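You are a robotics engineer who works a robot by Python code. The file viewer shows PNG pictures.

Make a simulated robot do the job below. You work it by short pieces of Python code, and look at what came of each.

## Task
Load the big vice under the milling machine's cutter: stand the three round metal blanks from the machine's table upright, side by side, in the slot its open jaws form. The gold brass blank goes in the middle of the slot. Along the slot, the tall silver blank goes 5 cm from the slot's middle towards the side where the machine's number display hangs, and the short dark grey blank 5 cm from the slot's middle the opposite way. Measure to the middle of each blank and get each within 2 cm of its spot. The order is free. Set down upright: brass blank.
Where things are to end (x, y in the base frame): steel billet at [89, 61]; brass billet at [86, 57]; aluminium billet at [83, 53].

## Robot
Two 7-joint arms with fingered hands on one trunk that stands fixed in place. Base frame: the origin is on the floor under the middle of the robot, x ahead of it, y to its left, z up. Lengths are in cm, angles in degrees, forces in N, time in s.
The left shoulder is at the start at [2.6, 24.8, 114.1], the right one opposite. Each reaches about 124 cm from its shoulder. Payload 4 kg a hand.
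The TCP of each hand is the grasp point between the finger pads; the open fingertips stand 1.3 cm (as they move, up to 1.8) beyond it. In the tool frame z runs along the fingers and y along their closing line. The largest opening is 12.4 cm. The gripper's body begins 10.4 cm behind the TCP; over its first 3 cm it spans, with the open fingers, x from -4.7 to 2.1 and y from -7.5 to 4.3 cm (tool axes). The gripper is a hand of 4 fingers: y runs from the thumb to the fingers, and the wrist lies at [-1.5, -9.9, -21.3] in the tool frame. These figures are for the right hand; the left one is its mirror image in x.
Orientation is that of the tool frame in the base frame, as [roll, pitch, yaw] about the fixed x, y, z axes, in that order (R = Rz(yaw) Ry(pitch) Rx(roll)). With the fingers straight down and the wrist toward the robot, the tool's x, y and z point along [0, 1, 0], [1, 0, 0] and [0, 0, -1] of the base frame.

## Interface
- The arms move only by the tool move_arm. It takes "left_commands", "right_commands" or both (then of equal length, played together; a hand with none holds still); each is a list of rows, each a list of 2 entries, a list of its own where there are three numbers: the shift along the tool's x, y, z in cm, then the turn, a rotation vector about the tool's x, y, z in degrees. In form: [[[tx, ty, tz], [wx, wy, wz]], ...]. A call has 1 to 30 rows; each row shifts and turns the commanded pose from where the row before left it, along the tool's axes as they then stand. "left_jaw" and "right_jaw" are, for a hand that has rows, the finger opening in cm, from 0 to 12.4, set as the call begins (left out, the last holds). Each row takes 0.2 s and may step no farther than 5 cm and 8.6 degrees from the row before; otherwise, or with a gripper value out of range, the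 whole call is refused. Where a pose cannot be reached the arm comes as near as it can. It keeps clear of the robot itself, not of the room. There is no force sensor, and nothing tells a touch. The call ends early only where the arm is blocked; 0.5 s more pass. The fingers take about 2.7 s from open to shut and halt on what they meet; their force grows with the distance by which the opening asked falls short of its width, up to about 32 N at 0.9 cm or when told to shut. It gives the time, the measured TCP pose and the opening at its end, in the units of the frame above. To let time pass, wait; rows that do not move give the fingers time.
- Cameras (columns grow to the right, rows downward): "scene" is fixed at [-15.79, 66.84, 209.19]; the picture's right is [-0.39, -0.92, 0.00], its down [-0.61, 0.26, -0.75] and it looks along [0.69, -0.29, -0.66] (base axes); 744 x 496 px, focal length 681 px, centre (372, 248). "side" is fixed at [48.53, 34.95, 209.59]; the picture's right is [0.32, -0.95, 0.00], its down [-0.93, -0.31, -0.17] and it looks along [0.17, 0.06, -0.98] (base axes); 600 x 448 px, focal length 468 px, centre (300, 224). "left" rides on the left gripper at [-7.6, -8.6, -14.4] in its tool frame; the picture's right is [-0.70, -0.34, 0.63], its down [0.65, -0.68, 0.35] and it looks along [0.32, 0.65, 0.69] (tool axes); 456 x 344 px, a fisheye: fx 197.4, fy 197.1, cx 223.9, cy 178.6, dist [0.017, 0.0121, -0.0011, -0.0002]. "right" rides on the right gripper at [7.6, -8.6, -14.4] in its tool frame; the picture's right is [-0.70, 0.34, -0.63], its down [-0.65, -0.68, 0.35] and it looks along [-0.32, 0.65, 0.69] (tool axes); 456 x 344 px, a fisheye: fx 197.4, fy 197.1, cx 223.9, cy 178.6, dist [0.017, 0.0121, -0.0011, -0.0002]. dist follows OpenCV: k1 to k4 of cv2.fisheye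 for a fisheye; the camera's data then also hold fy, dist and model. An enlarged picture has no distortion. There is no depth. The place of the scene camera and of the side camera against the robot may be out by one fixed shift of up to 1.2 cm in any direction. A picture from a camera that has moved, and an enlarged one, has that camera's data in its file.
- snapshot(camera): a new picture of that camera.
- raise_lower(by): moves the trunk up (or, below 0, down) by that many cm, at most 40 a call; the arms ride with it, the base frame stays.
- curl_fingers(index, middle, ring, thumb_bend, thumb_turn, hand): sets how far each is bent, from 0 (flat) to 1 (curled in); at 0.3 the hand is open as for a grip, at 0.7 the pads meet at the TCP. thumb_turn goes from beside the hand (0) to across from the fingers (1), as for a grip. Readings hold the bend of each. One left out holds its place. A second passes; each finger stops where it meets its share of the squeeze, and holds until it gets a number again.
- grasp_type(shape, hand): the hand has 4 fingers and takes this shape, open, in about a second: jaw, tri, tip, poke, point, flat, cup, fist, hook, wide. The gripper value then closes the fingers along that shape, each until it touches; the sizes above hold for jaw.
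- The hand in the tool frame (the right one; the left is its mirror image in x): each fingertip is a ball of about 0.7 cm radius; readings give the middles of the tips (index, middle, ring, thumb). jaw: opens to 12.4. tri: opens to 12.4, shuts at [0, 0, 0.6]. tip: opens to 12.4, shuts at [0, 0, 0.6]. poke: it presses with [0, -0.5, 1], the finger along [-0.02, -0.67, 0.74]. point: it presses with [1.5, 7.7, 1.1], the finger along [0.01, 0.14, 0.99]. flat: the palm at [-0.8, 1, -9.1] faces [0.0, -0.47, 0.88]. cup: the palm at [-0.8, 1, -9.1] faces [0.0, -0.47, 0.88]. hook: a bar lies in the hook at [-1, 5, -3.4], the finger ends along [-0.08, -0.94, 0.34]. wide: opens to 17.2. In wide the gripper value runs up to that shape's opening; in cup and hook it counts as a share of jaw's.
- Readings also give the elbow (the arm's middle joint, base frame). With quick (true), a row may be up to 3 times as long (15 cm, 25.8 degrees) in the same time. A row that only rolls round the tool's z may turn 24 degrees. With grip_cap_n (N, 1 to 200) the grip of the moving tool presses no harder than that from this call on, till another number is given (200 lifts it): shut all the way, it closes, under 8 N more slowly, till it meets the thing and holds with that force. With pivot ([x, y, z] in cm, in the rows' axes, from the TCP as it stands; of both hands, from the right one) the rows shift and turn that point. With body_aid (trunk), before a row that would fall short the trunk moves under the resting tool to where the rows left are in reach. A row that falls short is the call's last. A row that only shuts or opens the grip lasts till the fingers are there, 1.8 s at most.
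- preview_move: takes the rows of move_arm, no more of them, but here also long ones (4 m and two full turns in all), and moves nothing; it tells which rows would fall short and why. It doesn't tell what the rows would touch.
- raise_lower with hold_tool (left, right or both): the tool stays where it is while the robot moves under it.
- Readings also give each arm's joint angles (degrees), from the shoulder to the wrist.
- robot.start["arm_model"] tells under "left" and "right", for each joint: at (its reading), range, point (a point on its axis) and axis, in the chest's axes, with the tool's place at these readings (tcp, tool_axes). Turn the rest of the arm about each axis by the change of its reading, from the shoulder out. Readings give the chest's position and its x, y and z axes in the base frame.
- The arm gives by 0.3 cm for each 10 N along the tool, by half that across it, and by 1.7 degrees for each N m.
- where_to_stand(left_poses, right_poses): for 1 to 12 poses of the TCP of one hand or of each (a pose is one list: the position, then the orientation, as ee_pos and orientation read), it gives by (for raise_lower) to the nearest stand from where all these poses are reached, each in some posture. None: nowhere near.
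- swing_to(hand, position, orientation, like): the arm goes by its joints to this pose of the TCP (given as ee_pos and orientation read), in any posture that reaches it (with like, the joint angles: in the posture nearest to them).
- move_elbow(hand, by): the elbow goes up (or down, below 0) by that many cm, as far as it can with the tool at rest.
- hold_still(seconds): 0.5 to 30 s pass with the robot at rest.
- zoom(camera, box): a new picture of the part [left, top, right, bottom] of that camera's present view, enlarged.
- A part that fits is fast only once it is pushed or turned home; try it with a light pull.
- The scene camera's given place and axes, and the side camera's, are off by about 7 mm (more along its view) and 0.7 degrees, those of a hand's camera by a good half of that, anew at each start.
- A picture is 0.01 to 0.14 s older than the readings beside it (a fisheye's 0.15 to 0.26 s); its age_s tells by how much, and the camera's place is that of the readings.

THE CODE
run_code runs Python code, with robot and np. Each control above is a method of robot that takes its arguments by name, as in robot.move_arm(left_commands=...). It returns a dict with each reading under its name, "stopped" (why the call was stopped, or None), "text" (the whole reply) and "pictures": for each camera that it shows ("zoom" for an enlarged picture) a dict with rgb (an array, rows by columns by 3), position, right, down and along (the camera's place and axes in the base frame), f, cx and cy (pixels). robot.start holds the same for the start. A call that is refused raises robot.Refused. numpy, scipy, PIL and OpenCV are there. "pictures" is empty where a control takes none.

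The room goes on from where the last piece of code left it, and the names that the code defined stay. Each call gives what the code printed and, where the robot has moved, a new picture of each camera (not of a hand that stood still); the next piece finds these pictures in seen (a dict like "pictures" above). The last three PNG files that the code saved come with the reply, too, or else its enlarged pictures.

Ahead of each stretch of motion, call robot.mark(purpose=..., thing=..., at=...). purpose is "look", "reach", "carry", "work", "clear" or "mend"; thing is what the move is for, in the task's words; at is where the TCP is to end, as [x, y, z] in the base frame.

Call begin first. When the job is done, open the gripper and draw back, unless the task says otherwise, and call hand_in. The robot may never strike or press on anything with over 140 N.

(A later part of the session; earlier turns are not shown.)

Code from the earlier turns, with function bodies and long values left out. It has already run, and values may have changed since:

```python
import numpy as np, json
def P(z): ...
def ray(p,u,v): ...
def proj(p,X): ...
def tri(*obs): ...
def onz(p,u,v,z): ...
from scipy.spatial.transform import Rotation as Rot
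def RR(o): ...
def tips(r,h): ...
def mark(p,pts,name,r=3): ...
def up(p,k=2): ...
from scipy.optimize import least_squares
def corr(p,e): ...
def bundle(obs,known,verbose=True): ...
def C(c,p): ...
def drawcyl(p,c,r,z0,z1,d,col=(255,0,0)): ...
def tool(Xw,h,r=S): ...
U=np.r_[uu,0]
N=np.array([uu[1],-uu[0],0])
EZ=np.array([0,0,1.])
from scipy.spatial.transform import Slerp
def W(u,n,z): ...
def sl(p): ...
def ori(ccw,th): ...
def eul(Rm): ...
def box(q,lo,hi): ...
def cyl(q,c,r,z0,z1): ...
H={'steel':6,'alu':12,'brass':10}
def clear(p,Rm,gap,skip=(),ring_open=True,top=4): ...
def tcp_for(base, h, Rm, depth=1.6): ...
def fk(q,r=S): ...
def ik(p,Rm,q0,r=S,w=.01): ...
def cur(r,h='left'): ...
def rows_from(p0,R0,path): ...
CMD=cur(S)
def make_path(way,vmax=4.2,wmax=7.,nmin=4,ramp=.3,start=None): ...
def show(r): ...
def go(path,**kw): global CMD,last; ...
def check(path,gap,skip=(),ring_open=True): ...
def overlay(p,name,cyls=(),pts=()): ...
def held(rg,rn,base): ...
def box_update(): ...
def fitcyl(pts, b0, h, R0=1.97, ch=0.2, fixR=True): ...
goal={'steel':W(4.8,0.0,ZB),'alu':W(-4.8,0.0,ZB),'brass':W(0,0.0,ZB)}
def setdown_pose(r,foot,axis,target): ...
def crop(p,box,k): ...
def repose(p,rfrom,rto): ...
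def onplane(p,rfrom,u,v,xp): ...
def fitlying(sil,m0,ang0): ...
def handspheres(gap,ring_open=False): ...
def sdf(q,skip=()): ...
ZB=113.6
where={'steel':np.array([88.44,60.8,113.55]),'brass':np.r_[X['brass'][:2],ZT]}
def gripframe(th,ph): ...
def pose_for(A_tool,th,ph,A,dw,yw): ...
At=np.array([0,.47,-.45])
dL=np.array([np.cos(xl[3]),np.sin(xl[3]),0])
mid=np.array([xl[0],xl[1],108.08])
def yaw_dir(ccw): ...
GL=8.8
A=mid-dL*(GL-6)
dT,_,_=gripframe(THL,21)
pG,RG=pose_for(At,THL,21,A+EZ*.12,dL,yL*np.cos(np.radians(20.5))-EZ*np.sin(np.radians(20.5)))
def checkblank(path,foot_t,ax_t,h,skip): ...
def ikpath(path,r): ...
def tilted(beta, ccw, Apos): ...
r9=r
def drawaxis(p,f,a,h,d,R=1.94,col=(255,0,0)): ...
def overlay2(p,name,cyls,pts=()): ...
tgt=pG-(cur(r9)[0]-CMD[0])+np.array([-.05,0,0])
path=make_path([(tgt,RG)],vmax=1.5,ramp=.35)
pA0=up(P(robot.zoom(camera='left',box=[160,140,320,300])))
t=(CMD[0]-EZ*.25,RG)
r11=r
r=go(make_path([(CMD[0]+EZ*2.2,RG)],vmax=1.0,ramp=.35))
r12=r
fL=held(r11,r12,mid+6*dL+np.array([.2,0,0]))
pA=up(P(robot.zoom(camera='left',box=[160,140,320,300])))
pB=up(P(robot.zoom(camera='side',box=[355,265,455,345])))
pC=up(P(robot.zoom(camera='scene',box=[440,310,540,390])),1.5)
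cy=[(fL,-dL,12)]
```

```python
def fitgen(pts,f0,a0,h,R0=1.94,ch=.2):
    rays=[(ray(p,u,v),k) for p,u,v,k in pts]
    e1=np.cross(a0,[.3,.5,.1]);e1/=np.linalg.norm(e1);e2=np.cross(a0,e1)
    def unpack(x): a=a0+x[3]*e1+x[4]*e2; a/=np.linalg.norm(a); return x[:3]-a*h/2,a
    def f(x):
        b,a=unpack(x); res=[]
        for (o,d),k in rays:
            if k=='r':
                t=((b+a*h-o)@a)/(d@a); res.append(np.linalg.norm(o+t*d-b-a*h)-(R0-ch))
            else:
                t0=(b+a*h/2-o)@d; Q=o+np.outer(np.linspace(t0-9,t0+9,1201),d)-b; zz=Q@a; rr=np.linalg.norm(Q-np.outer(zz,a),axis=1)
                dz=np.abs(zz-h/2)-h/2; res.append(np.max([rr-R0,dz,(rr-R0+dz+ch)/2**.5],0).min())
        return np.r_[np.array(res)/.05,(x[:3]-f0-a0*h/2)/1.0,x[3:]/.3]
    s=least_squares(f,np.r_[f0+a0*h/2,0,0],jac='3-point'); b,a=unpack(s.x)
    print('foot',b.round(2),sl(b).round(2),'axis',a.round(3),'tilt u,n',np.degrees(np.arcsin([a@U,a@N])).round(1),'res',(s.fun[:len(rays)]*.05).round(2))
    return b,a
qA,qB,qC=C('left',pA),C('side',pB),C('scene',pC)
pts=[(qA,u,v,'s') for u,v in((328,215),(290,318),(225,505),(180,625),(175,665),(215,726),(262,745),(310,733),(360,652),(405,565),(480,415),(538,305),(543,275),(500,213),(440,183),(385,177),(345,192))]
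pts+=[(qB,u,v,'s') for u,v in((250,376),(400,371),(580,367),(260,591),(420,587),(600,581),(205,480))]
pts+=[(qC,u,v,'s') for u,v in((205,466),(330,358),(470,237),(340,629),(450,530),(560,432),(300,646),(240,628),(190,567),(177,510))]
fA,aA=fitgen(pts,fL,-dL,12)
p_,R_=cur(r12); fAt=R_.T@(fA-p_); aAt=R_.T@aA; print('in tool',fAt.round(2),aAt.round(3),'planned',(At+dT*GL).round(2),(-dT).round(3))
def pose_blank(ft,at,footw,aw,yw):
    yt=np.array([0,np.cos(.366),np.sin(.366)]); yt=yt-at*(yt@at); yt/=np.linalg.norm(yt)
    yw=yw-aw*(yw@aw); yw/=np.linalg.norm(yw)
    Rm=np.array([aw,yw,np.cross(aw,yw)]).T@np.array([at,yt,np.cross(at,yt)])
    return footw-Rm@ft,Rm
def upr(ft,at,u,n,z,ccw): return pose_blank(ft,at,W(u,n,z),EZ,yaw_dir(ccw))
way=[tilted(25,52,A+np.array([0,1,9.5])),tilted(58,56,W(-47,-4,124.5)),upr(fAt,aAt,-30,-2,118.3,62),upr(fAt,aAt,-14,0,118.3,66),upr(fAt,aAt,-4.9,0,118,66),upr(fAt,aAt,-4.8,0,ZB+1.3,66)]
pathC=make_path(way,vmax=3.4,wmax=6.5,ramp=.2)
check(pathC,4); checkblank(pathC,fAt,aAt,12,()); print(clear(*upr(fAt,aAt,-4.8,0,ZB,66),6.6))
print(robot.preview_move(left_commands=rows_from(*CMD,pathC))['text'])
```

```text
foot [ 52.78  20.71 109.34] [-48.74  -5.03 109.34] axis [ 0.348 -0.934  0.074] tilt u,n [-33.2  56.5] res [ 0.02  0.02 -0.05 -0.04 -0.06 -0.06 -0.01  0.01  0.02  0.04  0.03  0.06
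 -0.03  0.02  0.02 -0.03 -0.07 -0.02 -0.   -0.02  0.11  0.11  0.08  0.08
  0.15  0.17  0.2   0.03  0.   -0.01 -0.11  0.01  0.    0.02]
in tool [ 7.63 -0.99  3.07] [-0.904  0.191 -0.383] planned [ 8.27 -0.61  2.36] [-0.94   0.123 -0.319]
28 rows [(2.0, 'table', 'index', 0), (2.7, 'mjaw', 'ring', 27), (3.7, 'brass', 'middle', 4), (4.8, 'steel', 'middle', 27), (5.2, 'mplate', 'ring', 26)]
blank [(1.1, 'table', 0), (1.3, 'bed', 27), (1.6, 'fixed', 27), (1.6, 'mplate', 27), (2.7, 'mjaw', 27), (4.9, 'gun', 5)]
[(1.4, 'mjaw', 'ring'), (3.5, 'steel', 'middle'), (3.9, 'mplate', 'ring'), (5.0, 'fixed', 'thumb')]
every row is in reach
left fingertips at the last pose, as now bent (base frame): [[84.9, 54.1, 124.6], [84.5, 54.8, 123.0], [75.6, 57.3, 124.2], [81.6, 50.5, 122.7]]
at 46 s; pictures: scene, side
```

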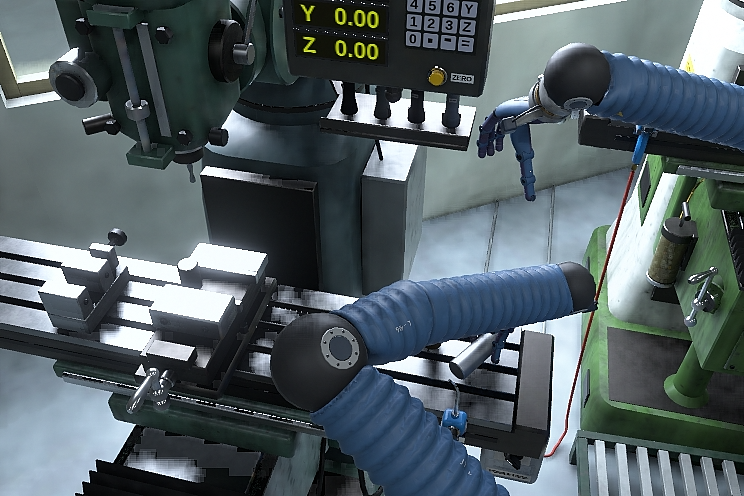

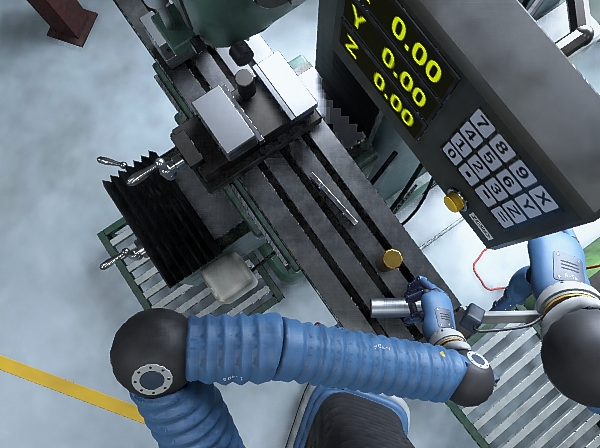

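```python
way=[tilted(25,52,A+np.array([0,1,9.8])),tilted(58,56,W(-47,-4,124.8)),upr(fAt,aAt,-30,-2,118.6,62),upr(fAt,aAt,-12,0,118.4,66),upr(fAt,aAt,-5.0,0,116.6,66)]
pathC=make_path(way,vmax=3.3,wmax=6.3,ramp=.2)
check(pathC,4); checkblank(pathC,fAt,aAt,12,())
robot.mark(purpose='carry',thing='tall silver blank',at=[float(v) for v in upr(fAt,aAt,-4.8,0,ZB,66)[0]])
r=go(pathC); r13=r
p_,R_=cur(r); fP=p_+R_@fAt; aP=R_@aAt
pA=up(P(robot.zoom(camera='left',box=[160,140,320,300]))); pB=up(P(robot.zoom(camera='side',box=[205,55,325,165]))); pC=up(P(robot.zoom(camera='scene',box=[165,205,285,325])),1.5)
cy=[(fP,aP,12),(where['steel'],EZ,6)]
overlay2(C('left',pA),'a.png',cy,tips(r,'left')); overlay2(C('side',pB),'b.png',cy,tips(r,'left')); overlay2(C('scene',pC),'c.png',cy,tips(r,'left'))
```

```text
28 rows [(2.0, 'table', 'index', 0), (3.8, 'brass', 'middle', 4), (4.4, 'mjaw', 'ring', 27), (6.3, 'steel', 'middle', 26), (6.9, 'mplate', 'ring', 26)]
blank [(1.1, 'table', 0), (1.6, 'fixed', 26), (1.6, 'mplate', 27), (2.6, 'mjaw', 24), (3.0, 'bed', 26), (5.0, 'gun', 4)]
stopped None t 51.9
  left_ee_pos [82.24, 52.61, 125.04]
  left_orientation [153.5, 64.6, 114.7]
  left_finger_gap 3.77
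  left_bend [0.55, 0.55, 1.0, 0.58, 1.0]
  left_fingertips [[-0.97, 2.98, 0.56], [0.9, 2.89, 0.57], [2.38, -0.69, -7.95], [-0.06, -2.13, 0.9]]
  left_joint angles [-48.3, 102.8, 65.7, 104.5, 47.6, -34.0, 120.1]
  left_elbow [15.26, 74.76, 121.85]
  right_ee_pos [62.68, 9.44, 143.72]
  chest position [-0.8, 0.5, 114.32]
  err [-0.17  0.14  0.17] [ 0.05  0.03 -0.06] slot frame [ -5.6   -0.13 125.04]
at 52 s; pictures: scene, left, side, a.png, b.png, c.png
```

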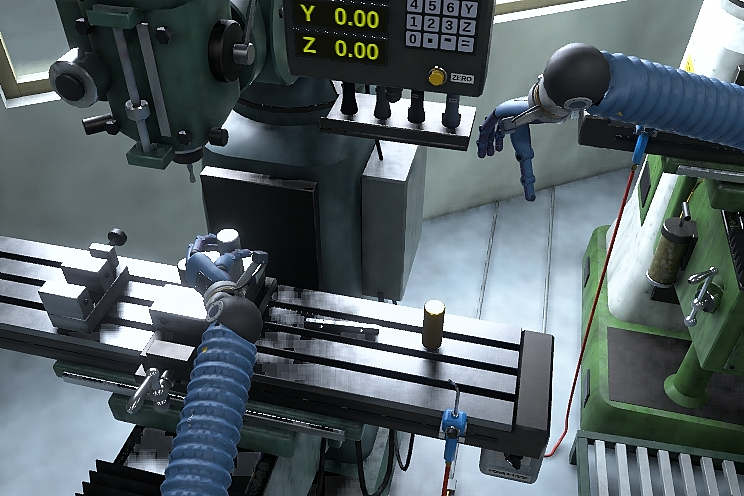

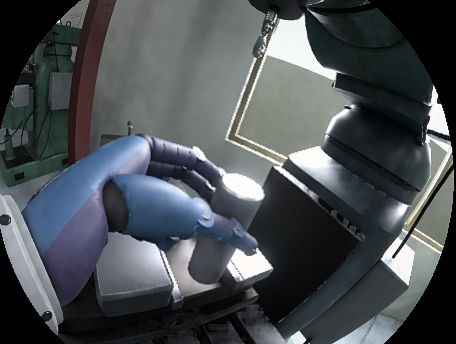

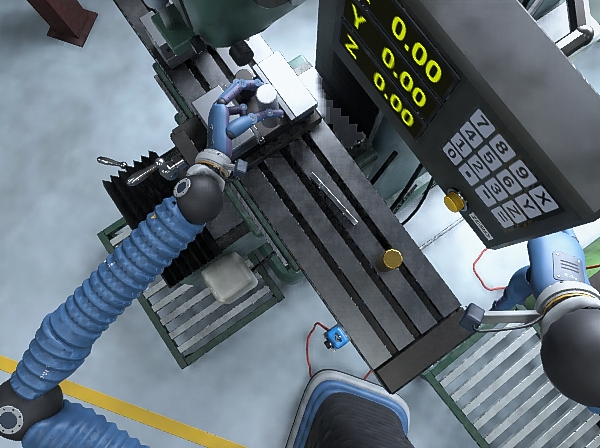

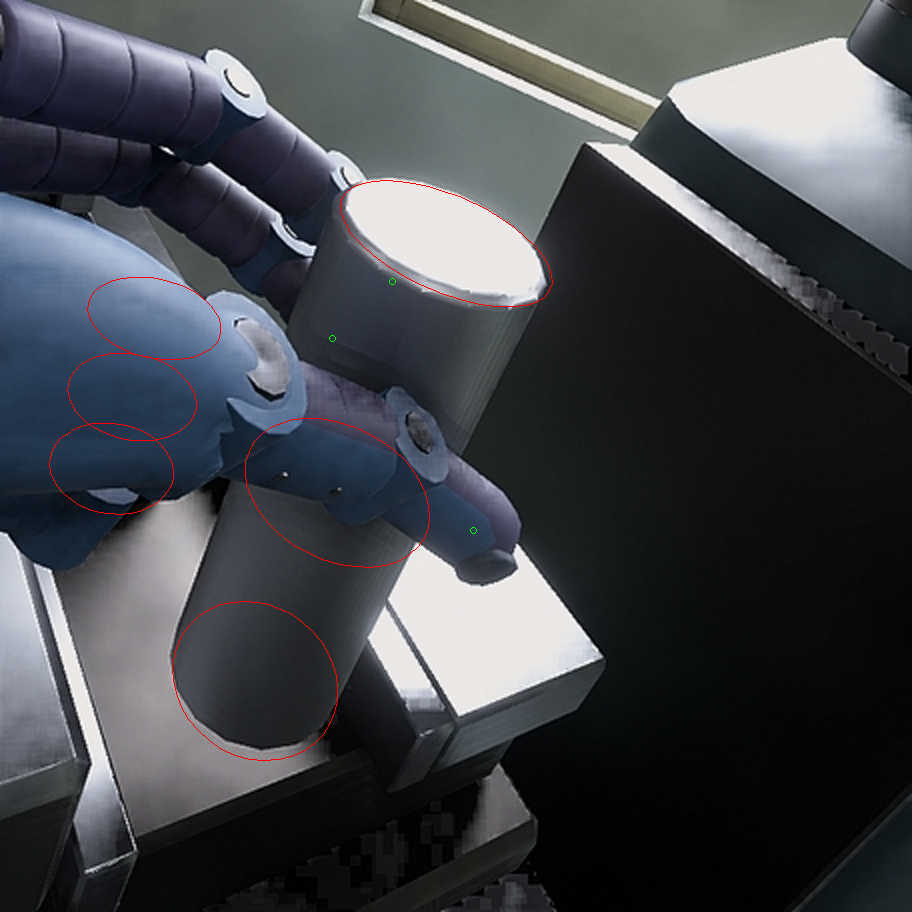

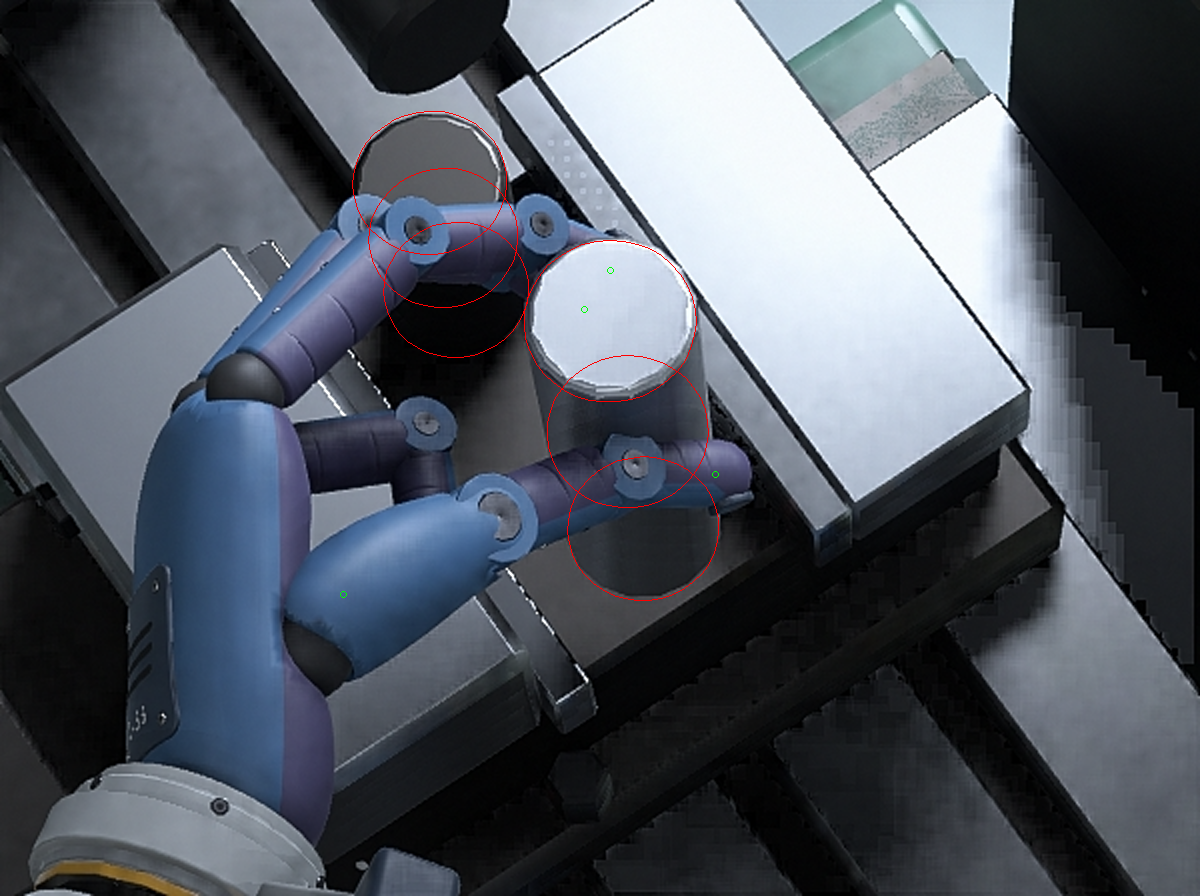

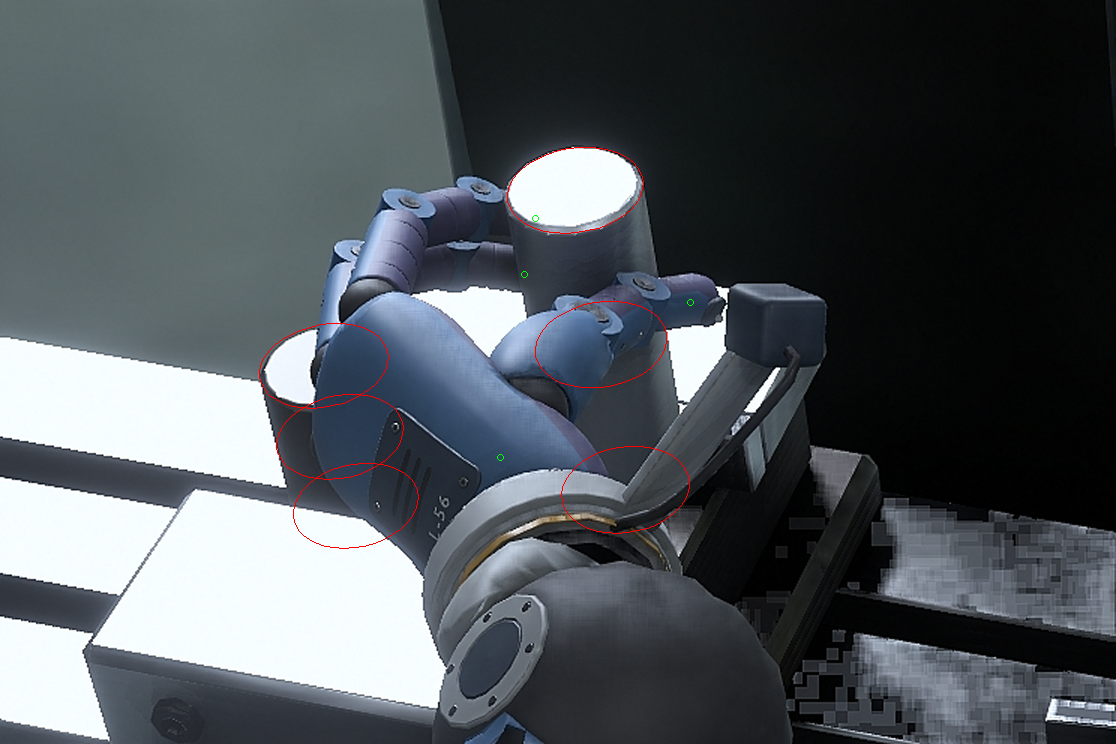

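```python
qA,qB,qC=C('left',pA),C('side',pB),C('scene',pC)
pts=[(qA,u,v,'s') for u,v in((330,215),(292,312),(225,500),(180,625),(172,660),(212,728),(262,748),(308,735),(362,652),(408,560),(480,415),(540,303))]
pts+=[(qB,u,v,'s') for u,v in((612,239),(560,258),(665,259),(526,315),(696,310),(537,385),(706,390),(720,520),(710,565),(640,598),(590,578),(570,545))]+[(qB,u,v,'r') for u,v in((612,388),(532,316),(690,316))]
pts+=[(qC,u,v,'s') for u,v in((578,146),(508,190),(641,178),(522,285),(655,260),(676,390))]
fA,aA=fitgen(pts,fP,aP,12)
ZB=113.55
goal['alu']=W(-4.85,0,ZB)
pc_,Rc_,(pn,Rn)=setdown_pose(r13,fA,aA,goal['alu']-EZ*0.15)
print(pn,eul(Rn),clear(pn,Rn,4),clear(pn,Rn,8.5))
path=make_path([(pc_+EZ*1.5,Rc_),(pc_,Rc_)],vmax=.8,wmax=2.5,ramp=.4)
robot.mark(purpose='carry',thing='tall silver blank',at=[float(v) for v in pn])
r=go(path); r14=r
pA=up(P(robot.zoom(camera='left',box=[160,140,320,300]))); pB=up(P(robot.zoom(camera='side',box=[205,55,325,165]))); pC=up(P(robot.zoom(camera='scene',box=[165,205,285,325])),1.5)
cy=[(goal['alu'],EZ,12)]
overlay2(C('left',pA),'a.png',cy,tips(r,'left')); overlay2(C('side',pB),'b.png',cy,tips(r,'left')); overlay2(C('scene',pC),'c.png',cy,tips(r,'left'))
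```

```text
foot [ 82.51  53.21 116.88] [ -4.95  -0.26 116.88] axis [ 0.006 -0.001  1.   ] tilt u,n [0.2 0.3] res [ 0.08  0.12  0.08  0.06  0.05 -0.04 -0.04 -0.08 -0.04 -0.05 -0.07 -0.01
  0.01 -0.05 -0.03 -0.04  0.01 -0.04  0.05  0.08  0.14  0.06  0.01 -0.04
 -0.01  0.    0.07  0.07 -0.01  0.   -0.01  0.03  0.06]
[ 82.45521843  52.55294707 121.5564594 ] [152.79104184  64.83108052 114.05895835] [(1.1, 'mjaw', 'ring'), (3.5, 'mplate', 'ring'), (3.9, 'steel', 'middle'), (4.6, 'fixed', 'thumb')] [(1.1, 'mjaw', 'ring'), (2.9, 'steel', 'middle'), (3.5, 'mplate', 'ring'), (5.1, 'fixed', 'thumb')]
stopped None t 53.8
  left_ee_pos [82.33, 52.37, 121.82]
  left_orientation [152.7, 65.1, 114.1]
  left_finger_gap 3.73
  left_bend [0.55, 0.55, 1.0, 0.58, 1.0]
  left_fingertips [[-0.84, 3.03, 0.57], [0.9, 2.89, 0.57], [2.38, -0.69, -7.95], [-0.06, -2.13, 0.9]]
  left_joint angles [-49.6, 102.5, 63.0, 105.3, 40.8, -31.5, 126.6]
  left_elbow [15.03, 75.03, 121.11]
  right_ee_pos [62.52, 9.39, 143.88]
  chest position [-0.96, 0.42, 114.48]
  err [-0.3  -0.04  0.44] [-0.17 -0.12  0.06] slot frame [-5.7400e+00  9.0000e-02  1.2182e+02]
at 54 s; pictures: scene, left, side, a.png, b.png, c.png
```

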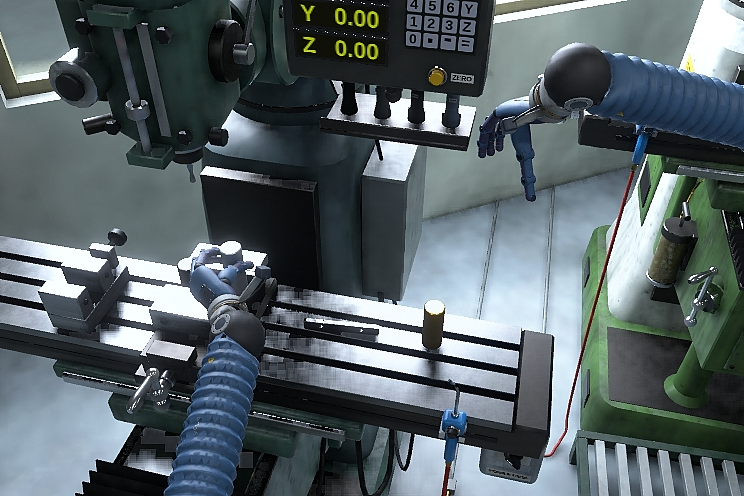

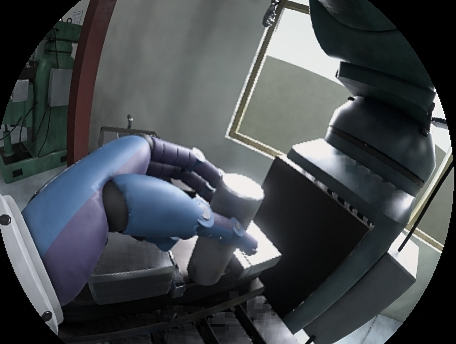

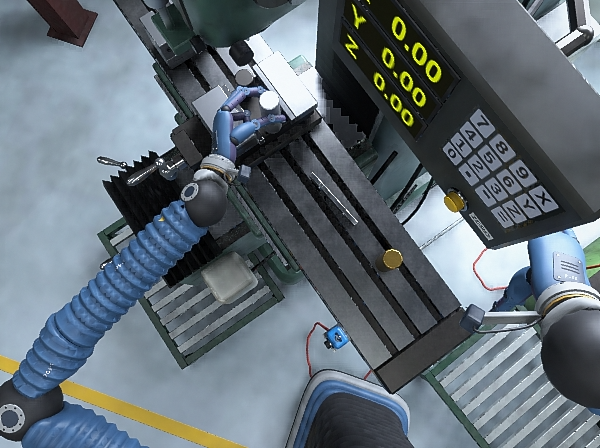

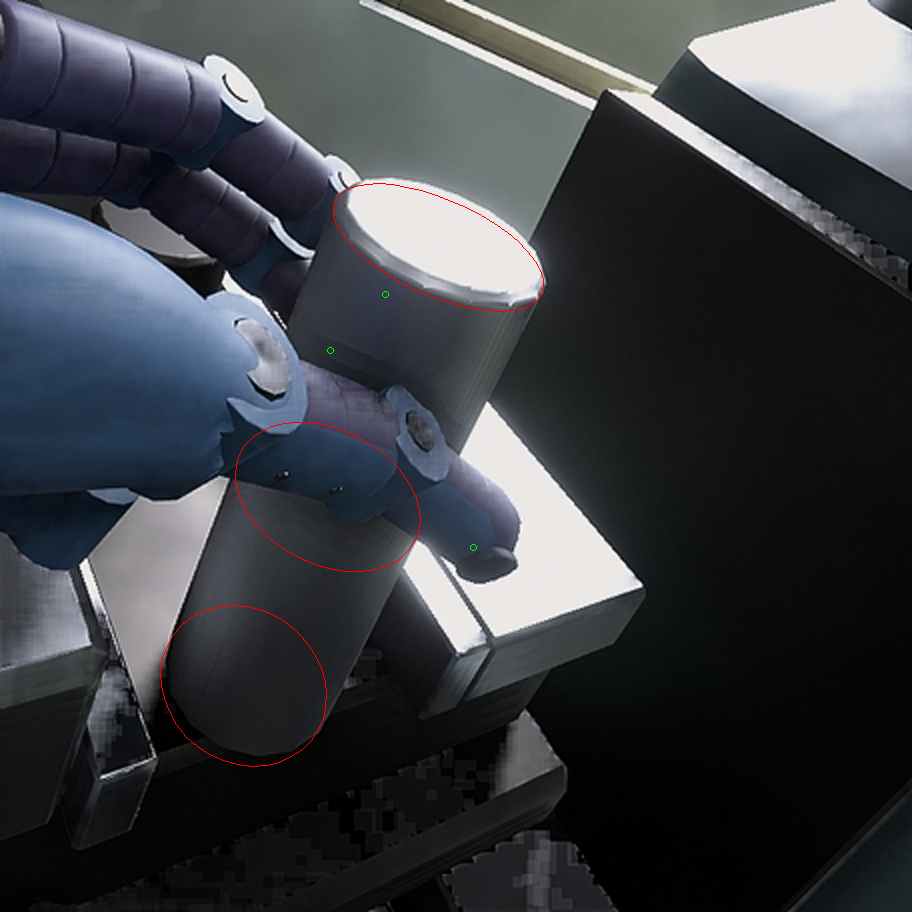

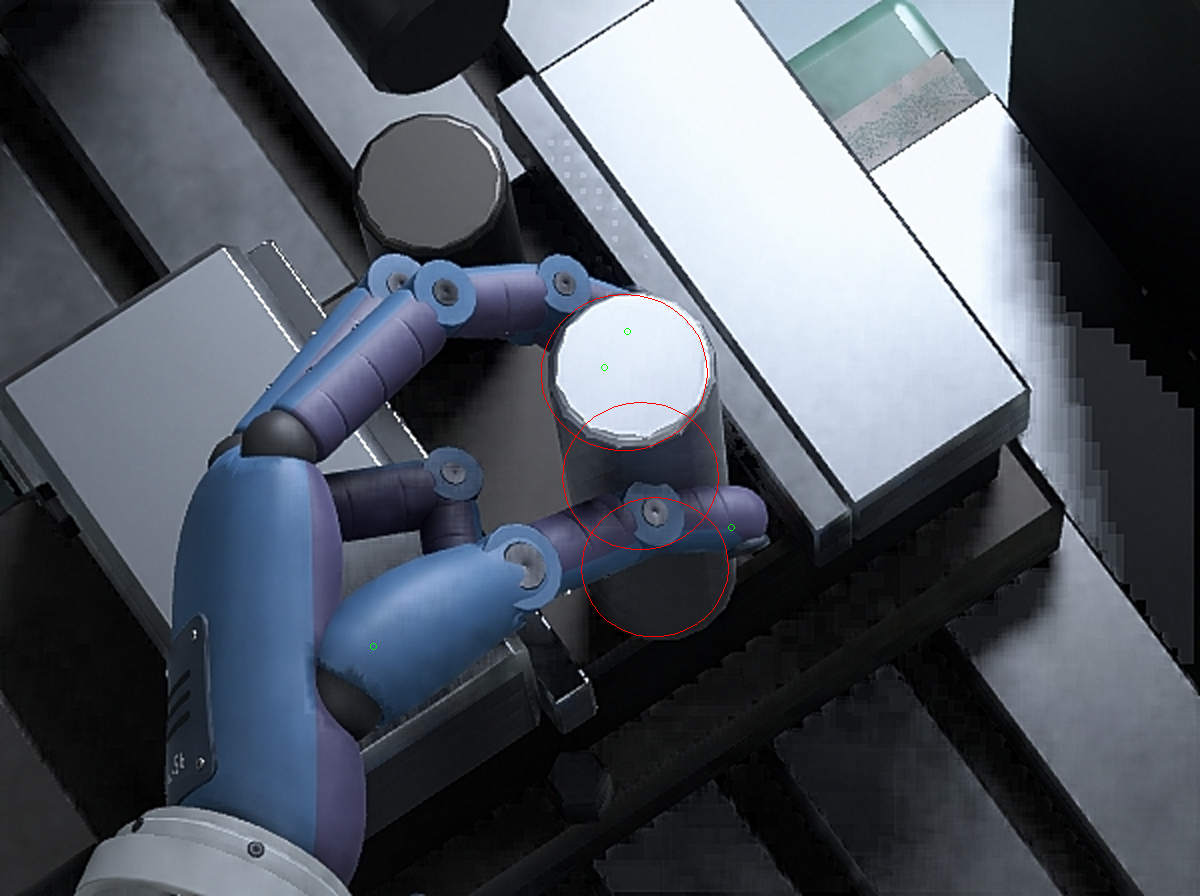

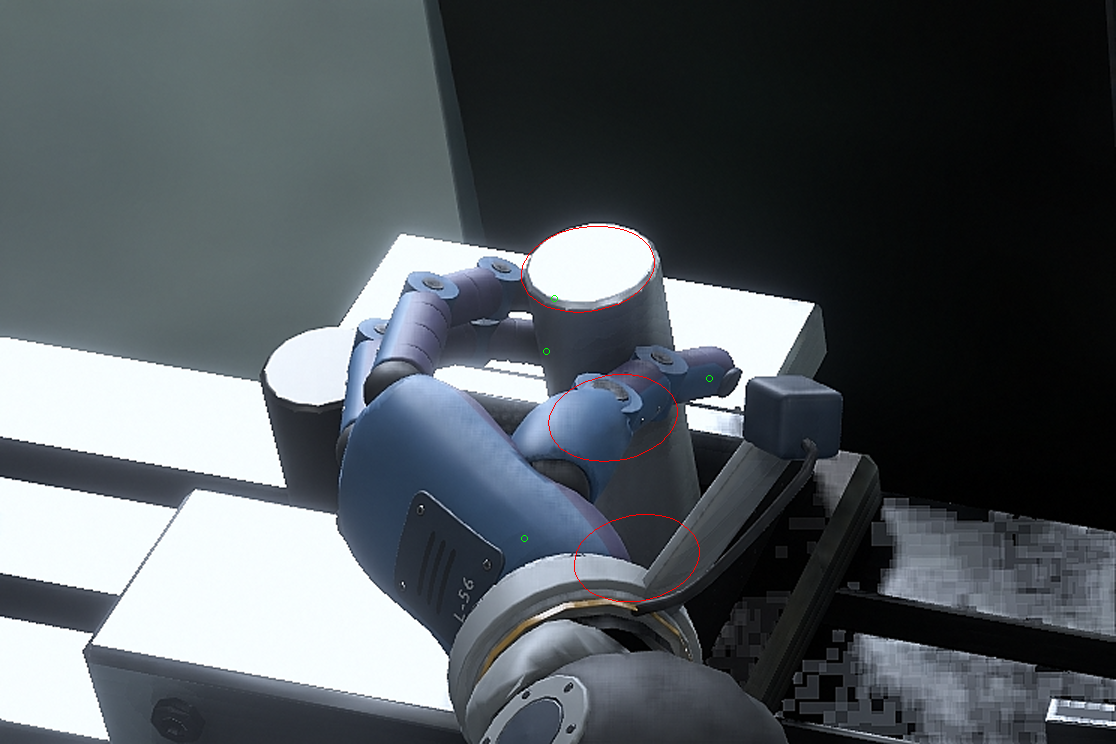

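```python
where['alu']=W(-5.0,.15,ZB)
AtB=np.array([0,.68,-.35]); THB,PHB,GB=48,23,7.8
dB,_,_=gripframe(THB,PHB); fBt=AtB+dB*GB; aBt=-dB
def brasspose(foot,ccw): return pose_for(AtB,THB,PHB,np.array(foot)+EZ*GB,-EZ,yaw_dir(ccw))
for ccw in(0,8,15,22):
    pp=brasspose(W(-.1,0,ZB),ccw); print(ccw,clear(*pp,4.4,['brass']),clear(*pp,7.5,['brass'],top=3),clear(pp[0]+6.2*EZ,pp[1],4.4,['brass'],top=3),ik(*pp,np.array(last['left_joint angles']),last)[0].round(0))
for ccw in(0,15,30):
    pp=brasspose(where['brass'],ccw); print('pick',ccw,clear(*pp,8.5),ik(*pp,np.array(last['left_joint angles']),last)[0].round(0))
pK,RK=brasspose(where['brass'],18)
def xh(ccw): y=yaw_dir(ccw); return np.array([-y[1],y[0],0])
bias=np.array([-.13,-.02,.3])
out=(CMD[0]+xh(66)*3.5+EZ*5,CMD[1])
pathO=make_path([(CMD[0]+xh(66)*1.5+EZ*2.5,CMD[1]),out],vmax=2,ramp=.35); check(pathO,8.5)
Rm1=Slerp([0,1],Rot.from_matrix([CMD[1],RK]))([.3,.9]).as_matrix()
pathK=make_path([(W(-14,-6,128.5),Rm1[0]),(pK-bias+EZ*8+xh(18)*4.5,Rm1[1]),(pK-bias+EZ*3.5+xh(18)*2,RK),(pK-bias,RK)],vmax=4.4,wmax=7.3,ramp=.22,start=out); check(pathK,8.5)
ikpath(pathO+pathK,last)
print(robot.preview_move(left_commands=rows_from(*CMD,pathO+pathK))['text'])
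```

```text
0 [(1.2, 'mjaw', 'thumb'), (1.3, 'steel', 'ring'), (1.6, 'alu', 'thumb'), (2.7, 'mplate', 'thumb')] [(-0.1, 'mjaw', 'thumb'), (1.3, 'steel', 'ring'), (2.3, 'mplate', 'thumb')] [(1.6, 'alu', 'thumb'), (5.5, 'cutter', 'index'), (6.7, 'mjaw', 'thumb')] [-52. 127.  41.  50.   9.  71. 146.]
8 [(1.1, 'alu', 'thumb'), (1.3, 'steel', 'ring'), (1.4, 'mjaw', 'thumb'), (2.8, 'mplate', 'thumb')] [(0.1, 'mjaw', 'thumb'), (1.3, 'steel', 'ring'), (1.9, 'alu', 'thumb')] [(1.2, 'alu', 'thumb'), (5.5, 'cutter', 'index'), (6.8, 'mjaw', 'thumb')] [-46. 124.  36.  59.   8.  60. 149.]
15 [(0.7, 'alu', 'thumb'), (1.4, 'steel', 'ring'), (1.7, 'mjaw', 'thumb'), (2.9, 'mplate', 'thumb')] [(0.4, 'mjaw', 'thumb'), (1.3, 'alu', 'thumb'), (1.4, 'steel', 'ring')] [(0.8, 'alu', 'thumb'), (5.6, 'cutter', 'index'), (6.8, 'mjaw', 'thumb')] [-40. 123.  31.  65.   8.  50. 151.]
22 [(0.3, 'alu', 'thumb'), (1.4, 'steel', 'middle'), (2.0, 'mjaw', 'thumb'), (3.0, 'mplate', 'thumb')] [(0.8, 'alu', 'thumb'), (0.8, 'mjaw', 'thumb'), (1.5, 'steel', 'ring')] [(0.4, 'alu', 'thumb'), (5.6, 'cutter', 'index'), (6.9, 'mjaw', 'thumb')] [-34. 123.  25.  71.  10.  41. 152.]
pick 0 [(1.2, 'brass', 'thumb'), (4.9, 'table', 'thumb'), (6.4, 'bar', 'ring'), (8.9, 'gun', 'cam')] [-65. 107.  77. 120. 127. -25.  22.]
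pick 15 [(1.2, 'brass', 'thumb'), (4.9, 'table', 'thumb'), (6.4, 'bar', 'ring'), (6.9, 'gun', 'cam')] [-48. 107.  59. 128.  80. -19.  75.]
pick 30 [(1.2, 'brass', 'thumb'), (3.1, 'gun', 'wrist'), (4.9, 'table', 'thumb'), (6.6, 'bar', 'ring')] [-47. 107.  59. 134.  45. -33. 115.]
5 rows [(1.1, 'alu', 'thumb', 0), (1.3, 'mjaw', 'ring', 0), (3.0, 'steel', 'middle', 0), (3.7, 'mplate', 'ring', 0), (5.1, 'fixed', 'thumb', 0)]
14 rows [(1.1, 'brass', 'thumb', 11), (1.3, 'alu', 'middle', 2), (4.6, 'table', 'thumb', 13), (6.0, 'mjaw', 'ring', 0), (6.1, 'bar', 'ring', 13)]
0 [-50. 102.  63. 104.  41. -30. 127.] 0.0
3 [-45. 101.  63. 103.  51. -31. 116.] 0.0
6 [-44. 100.  63. 105.  57. -31. 109.] 0.0
9 [-40.  96.  63. 114.  74. -31.  88.] 0.0
12 [-41.  99.  63. 121.  81. -29.  80.] 0.0
15 [-45. 105.  61. 126.  83. -24.  76.] 0.0
18 [-50. 106.  61. 129.  70. -21.  85.] 0.0
every row is in reach
left fingertips at the last pose, as now bent (base frame): [[65.4, 19.1, 114.5], [65.6, 20.2, 113.2], [61.1, 27.8, 116.3], [60.7, 19.5, 112.3]]
at 54 s; pictures: scene, side
```

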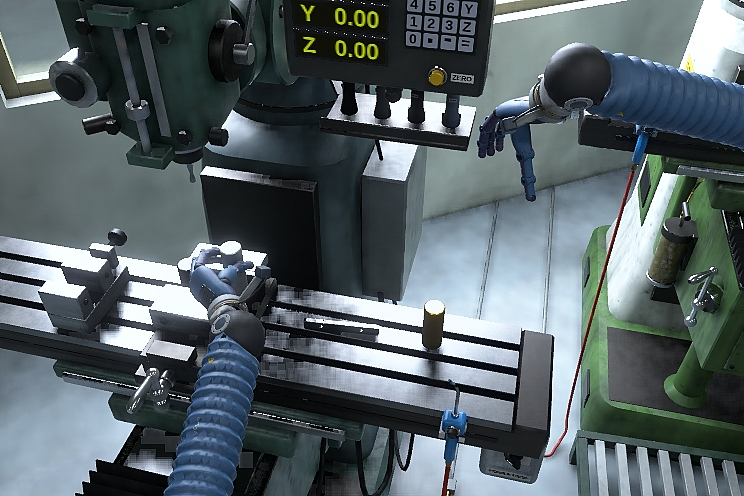

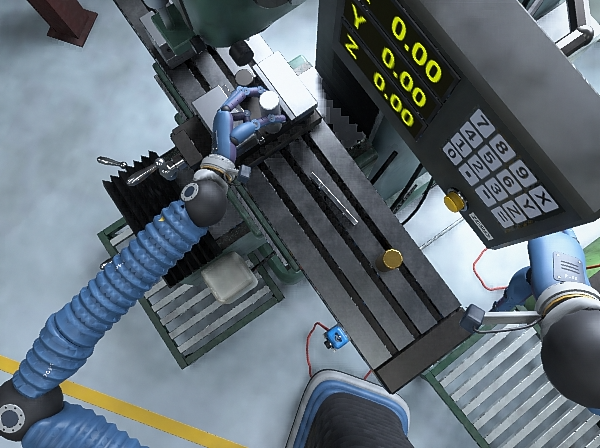

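```python
_hs2=handspheres
def handspheres(gap,ring_open=False):
    out=_hs2(gap)
    if gap<4.6: out+=[('thumbtip',np.array([0,-2.15,.95]),.9),('thumbtip',np.array([0,-1.9,-.3]),.8)]
    return out
THB,PHB,GB=35,23,8.2
dB,_,_=gripframe(THB,PHB); fBt=AtB+dB*GB; aBt=-dB
for ccw in(-5,0,5,10):
    pp=brasspose(W(0.05,0.1,ZB),ccw); print(ccw,clear(*pp,4.4,['brass']),clear(*pp,7,['brass'],top=3),clear(pp[0]+6.2*EZ,pp[1],4.4,['brass'],top=4),ik(*pp,np.array(last['left_joint angles']),last)[0].round(0))
out=(CMD[0]+xh(66)*4+EZ*6.5,CMD[1])
pathO=make_path([(CMD[0]+xh(66)*2+EZ*2.5,CMD[1]),out],vmax=2.2,ramp=.35); check(pathO,8.5)
robot.mark(purpose='clear',thing='tall silver blank',at=[float(v) for v in out[0]])
r=go([CMD],left_jaw=8.5)
pA=up(P(robot.zoom(camera='left',box=[160,140,320,300]))); pB=up(P(robot.zoom(camera='side',box=[205,55,325,165])))
overlay2(C('left',pA),'a.png',cy,tips(r,'left')); overlay2(C('side',pB),'b.png',cy,tips(r,'left'))
```

```text
-5 [(1.2, 'mjaw', 'thumb'), (1.6, 'alu', 'thumbtip'), (2.6, 'steel', 'middle'), (2.8, 'mplate', 'thumb')] [(0.1, 'mjaw', 'thumb'), (2.3, 'mplate', 'thumb'), (2.7, 'steel', 'ring')] [(1.7, 'alu', 'thumbtip'), (3.2, 'cutter', 'index'), (6.7, 'mjaw', 'thumb'), (6.8, 'steel', 'thumbtip')] [-50. 129.  39.  50.   5.  72. 136.]
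0 [(1.3, 'mjaw', 'thumb'), (1.4, 'alu', 'thumbtip'), (2.4, 'steel', 'middle'), (2.8, 'mplate', 'thumb')] [(0.1, 'mjaw', 'thumb'), (2.3, 'mplate', 'thumb'), (2.6, 'alu', 'thumb')] [(1.5, 'alu', 'thumbtip'), (3.2, 'cutter', 'index'), (6.8, 'mjaw', 'thumb'), (6.9, 'nose', 'palm')] [-46. 127.  37.  55.   4.  65. 138.]
5 [(1.2, 'alu', 'thumbtip'), (1.4, 'mjaw', 'thumb'), (2.2, 'steel', 'middle'), (2.8, 'mplate', 'thumb')] [(0.3, 'mjaw', 'thumb'), (2.2, 'alu', 'thumb'), (2.3, 'mplate', 'thumb')] [(1.3, 'alu', 'thumbtip'), (3.3, 'cutter', 'index'), (6.8, 'mjaw', 'thumb'), (6.9, 'nose', 'palm')] [-43. 126.  34.  60.   4.  59. 140.]
10 [(1.0, 'alu', 'thumbtip'), (1.6, 'mjaw', 'thumb'), (2.1, 'steel', 'middle'), (2.9, 'mplate', 'thumb')] [(0.4, 'mjaw', 'thumb'), (1.9, 'alu', 'thumb'), (2.3, 'mplate', 'thumb')] [(1.0, 'alu', 'thumbtip'), (3.3, 'cutter', 'index'), (6.8, 'mjaw', 'thumb'), (6.9, 'nose', 'palm')] [-39. 125.  30.  64.   4.  52. 143.]
6 rows [(1.1, 'alu', 'thumb', 0), (1.2, 'mjaw', 'ring', 0), (2.9, 'steel', 'middle', 0), (3.6, 'mplate', 'ring', 0), (5.1, 'fixed', 'thumb', 0)]
stopped None t 55.6
  left_ee_pos [82.61, 52.51, 121.75]
  left_orientation [152.9, 65.1, 114.3]
  left_finger_gap 8.39
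  left_bend [0.43, 0.43, 0.95, 0.43, 0.99]
  left_fingertips [[-0.87, 4.95, 0.5], [0.87, 4.99, 0.53], [2.39, -1.08, -6.72], [-0.03, -5.08, 0.36]]
  left_joint angles [-49.7, 102.4, 63.0, 105.4, 40.7, -31.5, 126.7]
  left_elbow [15.35, 75.29, 121.06]
  right_ee_pos [62.57, 9.42, 143.86]
  chest position [-0.93, 0.43, 114.47]
  err [-0.02  0.1   0.37] [-0.21 -0.04  0.08] slot frame [ -5.46   0.23 121.75]
at 56 s; pictures: scene, left, side, a.png, b.png
```

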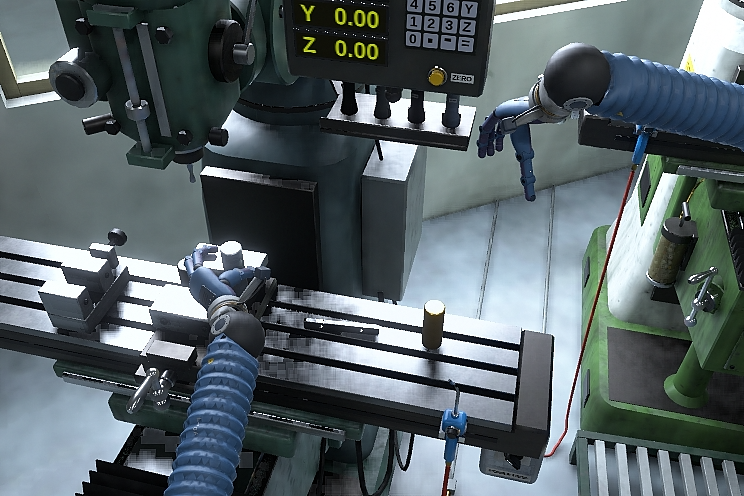

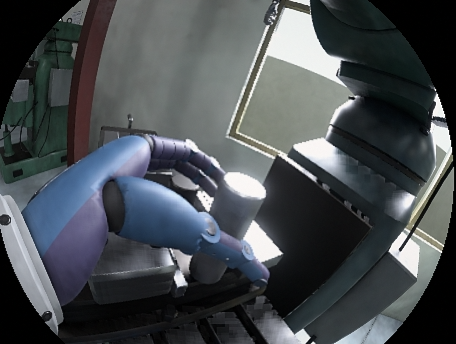

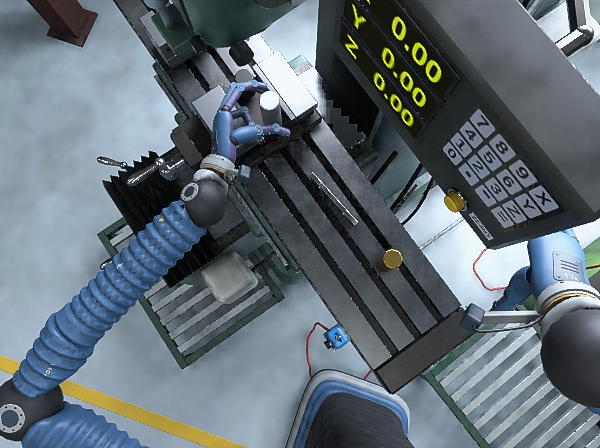

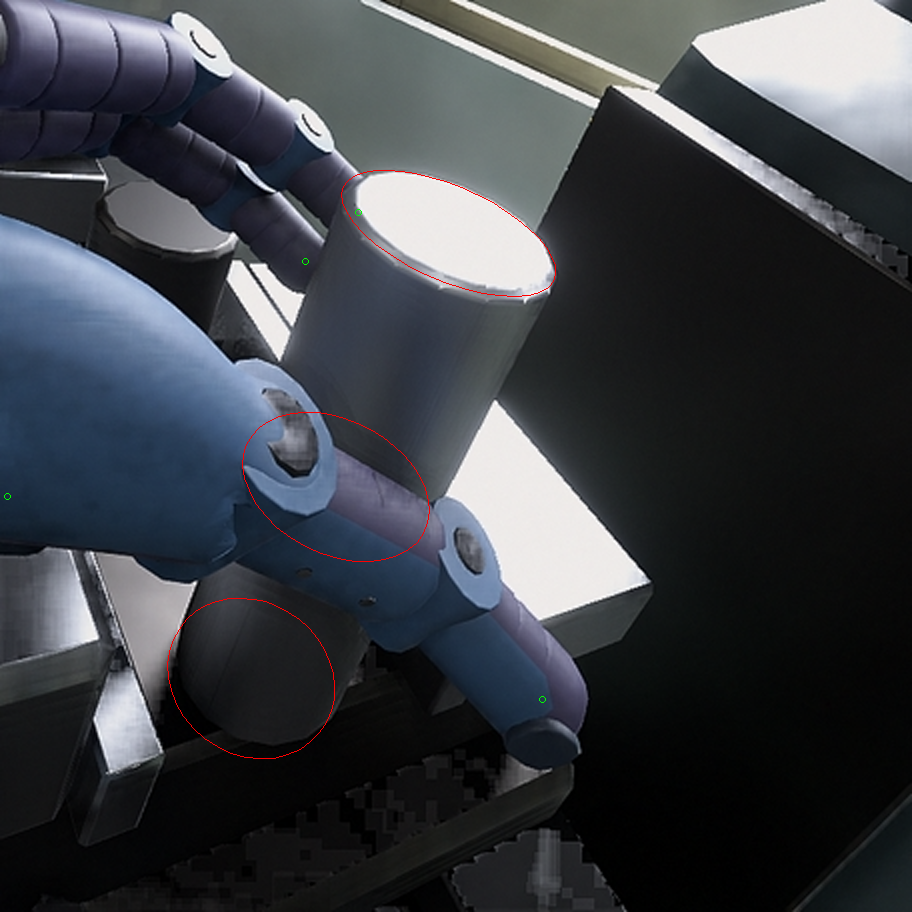

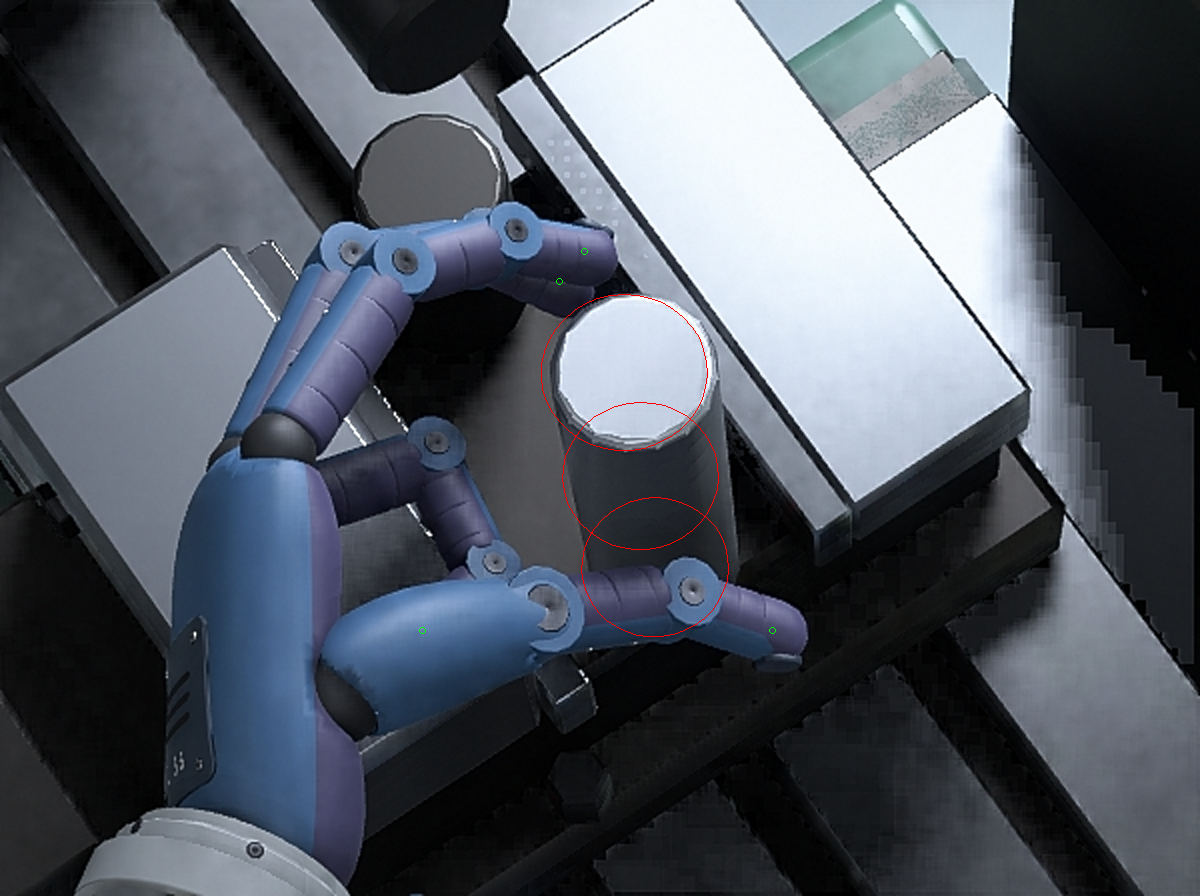

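```python
where['alu']=W(-5.03,.22,ZB)
pK,RK=brasspose(where['brass'],12)
Rm1=Slerp([0,1],Rot.from_matrix([CMD[1],RK]))([.3,.9]).as_matrix()
pathK=make_path([(W(-13,-7,130),Rm1[0]),(pK-bias+EZ*8.5+xh(12)*3.5,Rm1[1]),(pK-bias+EZ*4+xh(12)*1.5,RK),(pK-bias,RK)],vmax=4.4,wmax=7.3,ramp=.22,start=out); check(pathK,8.5)
ikpath(pathO+pathK,last)
pv=robot.preview_move(left_commands=rows_from(*CMD,pathO+pathK))['text']; print(pv); assert 'every row is in reach' in pv
r=go(pathO); assert not r['stopped']
robot.mark(purpose='reach',thing='gold brass blank',at=[float(v) for v in pK])
r=go(pathK); r15=r; print(pK)
pA=up(P(robot.zoom(camera='left',box=[160,140,320,300]))); pB=up(P(robot.zoom(camera='side',box=[340,210,440,300]))); pC=up(P(robot.zoom(camera='side',box=[205,55,325,165])))
cy=[(where[k],EZ,H[k]) for k in H]
overlay2(C('left',pA),'a.png',cy[2:],tips(r,'left')); overlay2(C('side',pB),'b.png',cy,tips(r,'left')); overlay2(C('side',pC),'c.png',cy[:2])
```

```text
14 rows [(1.1, 'brass', 'thumb', 11), (2.7, 'alu', 'thumb', 0), (4.5, 'table', 'thumb', 13), (6.8, 'gun', 'cam', 13), (7.5, 'mjaw', 'ring', 0)]
0 [-50. 102.  63. 104.  41. -30. 127.] 0.0
3 [-45. 101.  63. 103.  51. -32. 116.] 0.0
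6 [-44. 101.  63. 102.  56. -32. 111.] 0.0
9 [-40.  97.  64. 109.  75. -32.  84.] 0.0
12 [-39.  99.  64. 117.  86. -33.  69.] 0.0
15 [-42. 106.  64. 123.  89. -31.  63.] 0.0
18 [-47. 109.  61. 127.  83. -26.  63.] 0.0
19 [-47. 109.  61. 127.  82. -26.  64.] 0.0
every row is in reach
left fingertips at the last pose, as now bent (base frame): [[66.9, 18.5, 115.5], [67.5, 19.8, 114.5], [61.5, 26.6, 117.1], [58.0, 20.9, 111.9]]
stopped None t 57.1
  left_ee_pos [80.52, 55.87, 128.07]
  left_orientation [153.0, 65.0, 114.4]
  left_finger_gap 8.4
  left_bend [0.43, 0.43, 0.95, 0.43, 0.99]
  left_fingertips [[-0.87, 4.95, 0.5], [0.87, 4.99, 0.53], [2.39, -1.08, -6.72], [-0.03, -5.08, 0.36]]
  left_joint angles [-41.9, 100.8, 62.0, 103.0, 55.0, -33.1, 112.5]
  left_elbow [12.98, 75.3, 121.96]
  right_ee_pos [62.57, 9.42, 143.85]
  chest position [-0.95, 0.44, 114.47]
  err [-0.12 -0.02  0.19] [-0.14  0.04  0.09] slot frame [ -3.98  -3.44 128.07]
stopped None t 60.9
  left_ee_pos [62.51, 20.33, 113.78]
  left_orientation [156.8, 35.1, 65.8]
  left_finger_gap 8.4
  left_bend [0.43, 0.43, 0.95, 0.43, 0.99]
  left_fingertips [[-0.87, 4.95, 0.5], [0.87, 4.99, 0.53], [2.39, -1.08, -6.72], [-0.03, -5.08, 0.36]]
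  left_joint angles [-41.2, 109.7, 56.2, 127.9, 81.8, -24.7, 65.4]
  left_elbow [18.85, 72.66, 126.98]
  right_ee_pos [62.56, 9.41, 143.86]
  chest position [-0.8, 0.32, 114.06]
  err [-0.15  0.01  0.26] [-0.16 -0.11  0.15] slot frame [-43.3    3.04 113.78]
[ 62.53184062  20.29971396 113.81844192]
at 61 s; pictures: scene, left, side, a.png, b.png, c.png
```

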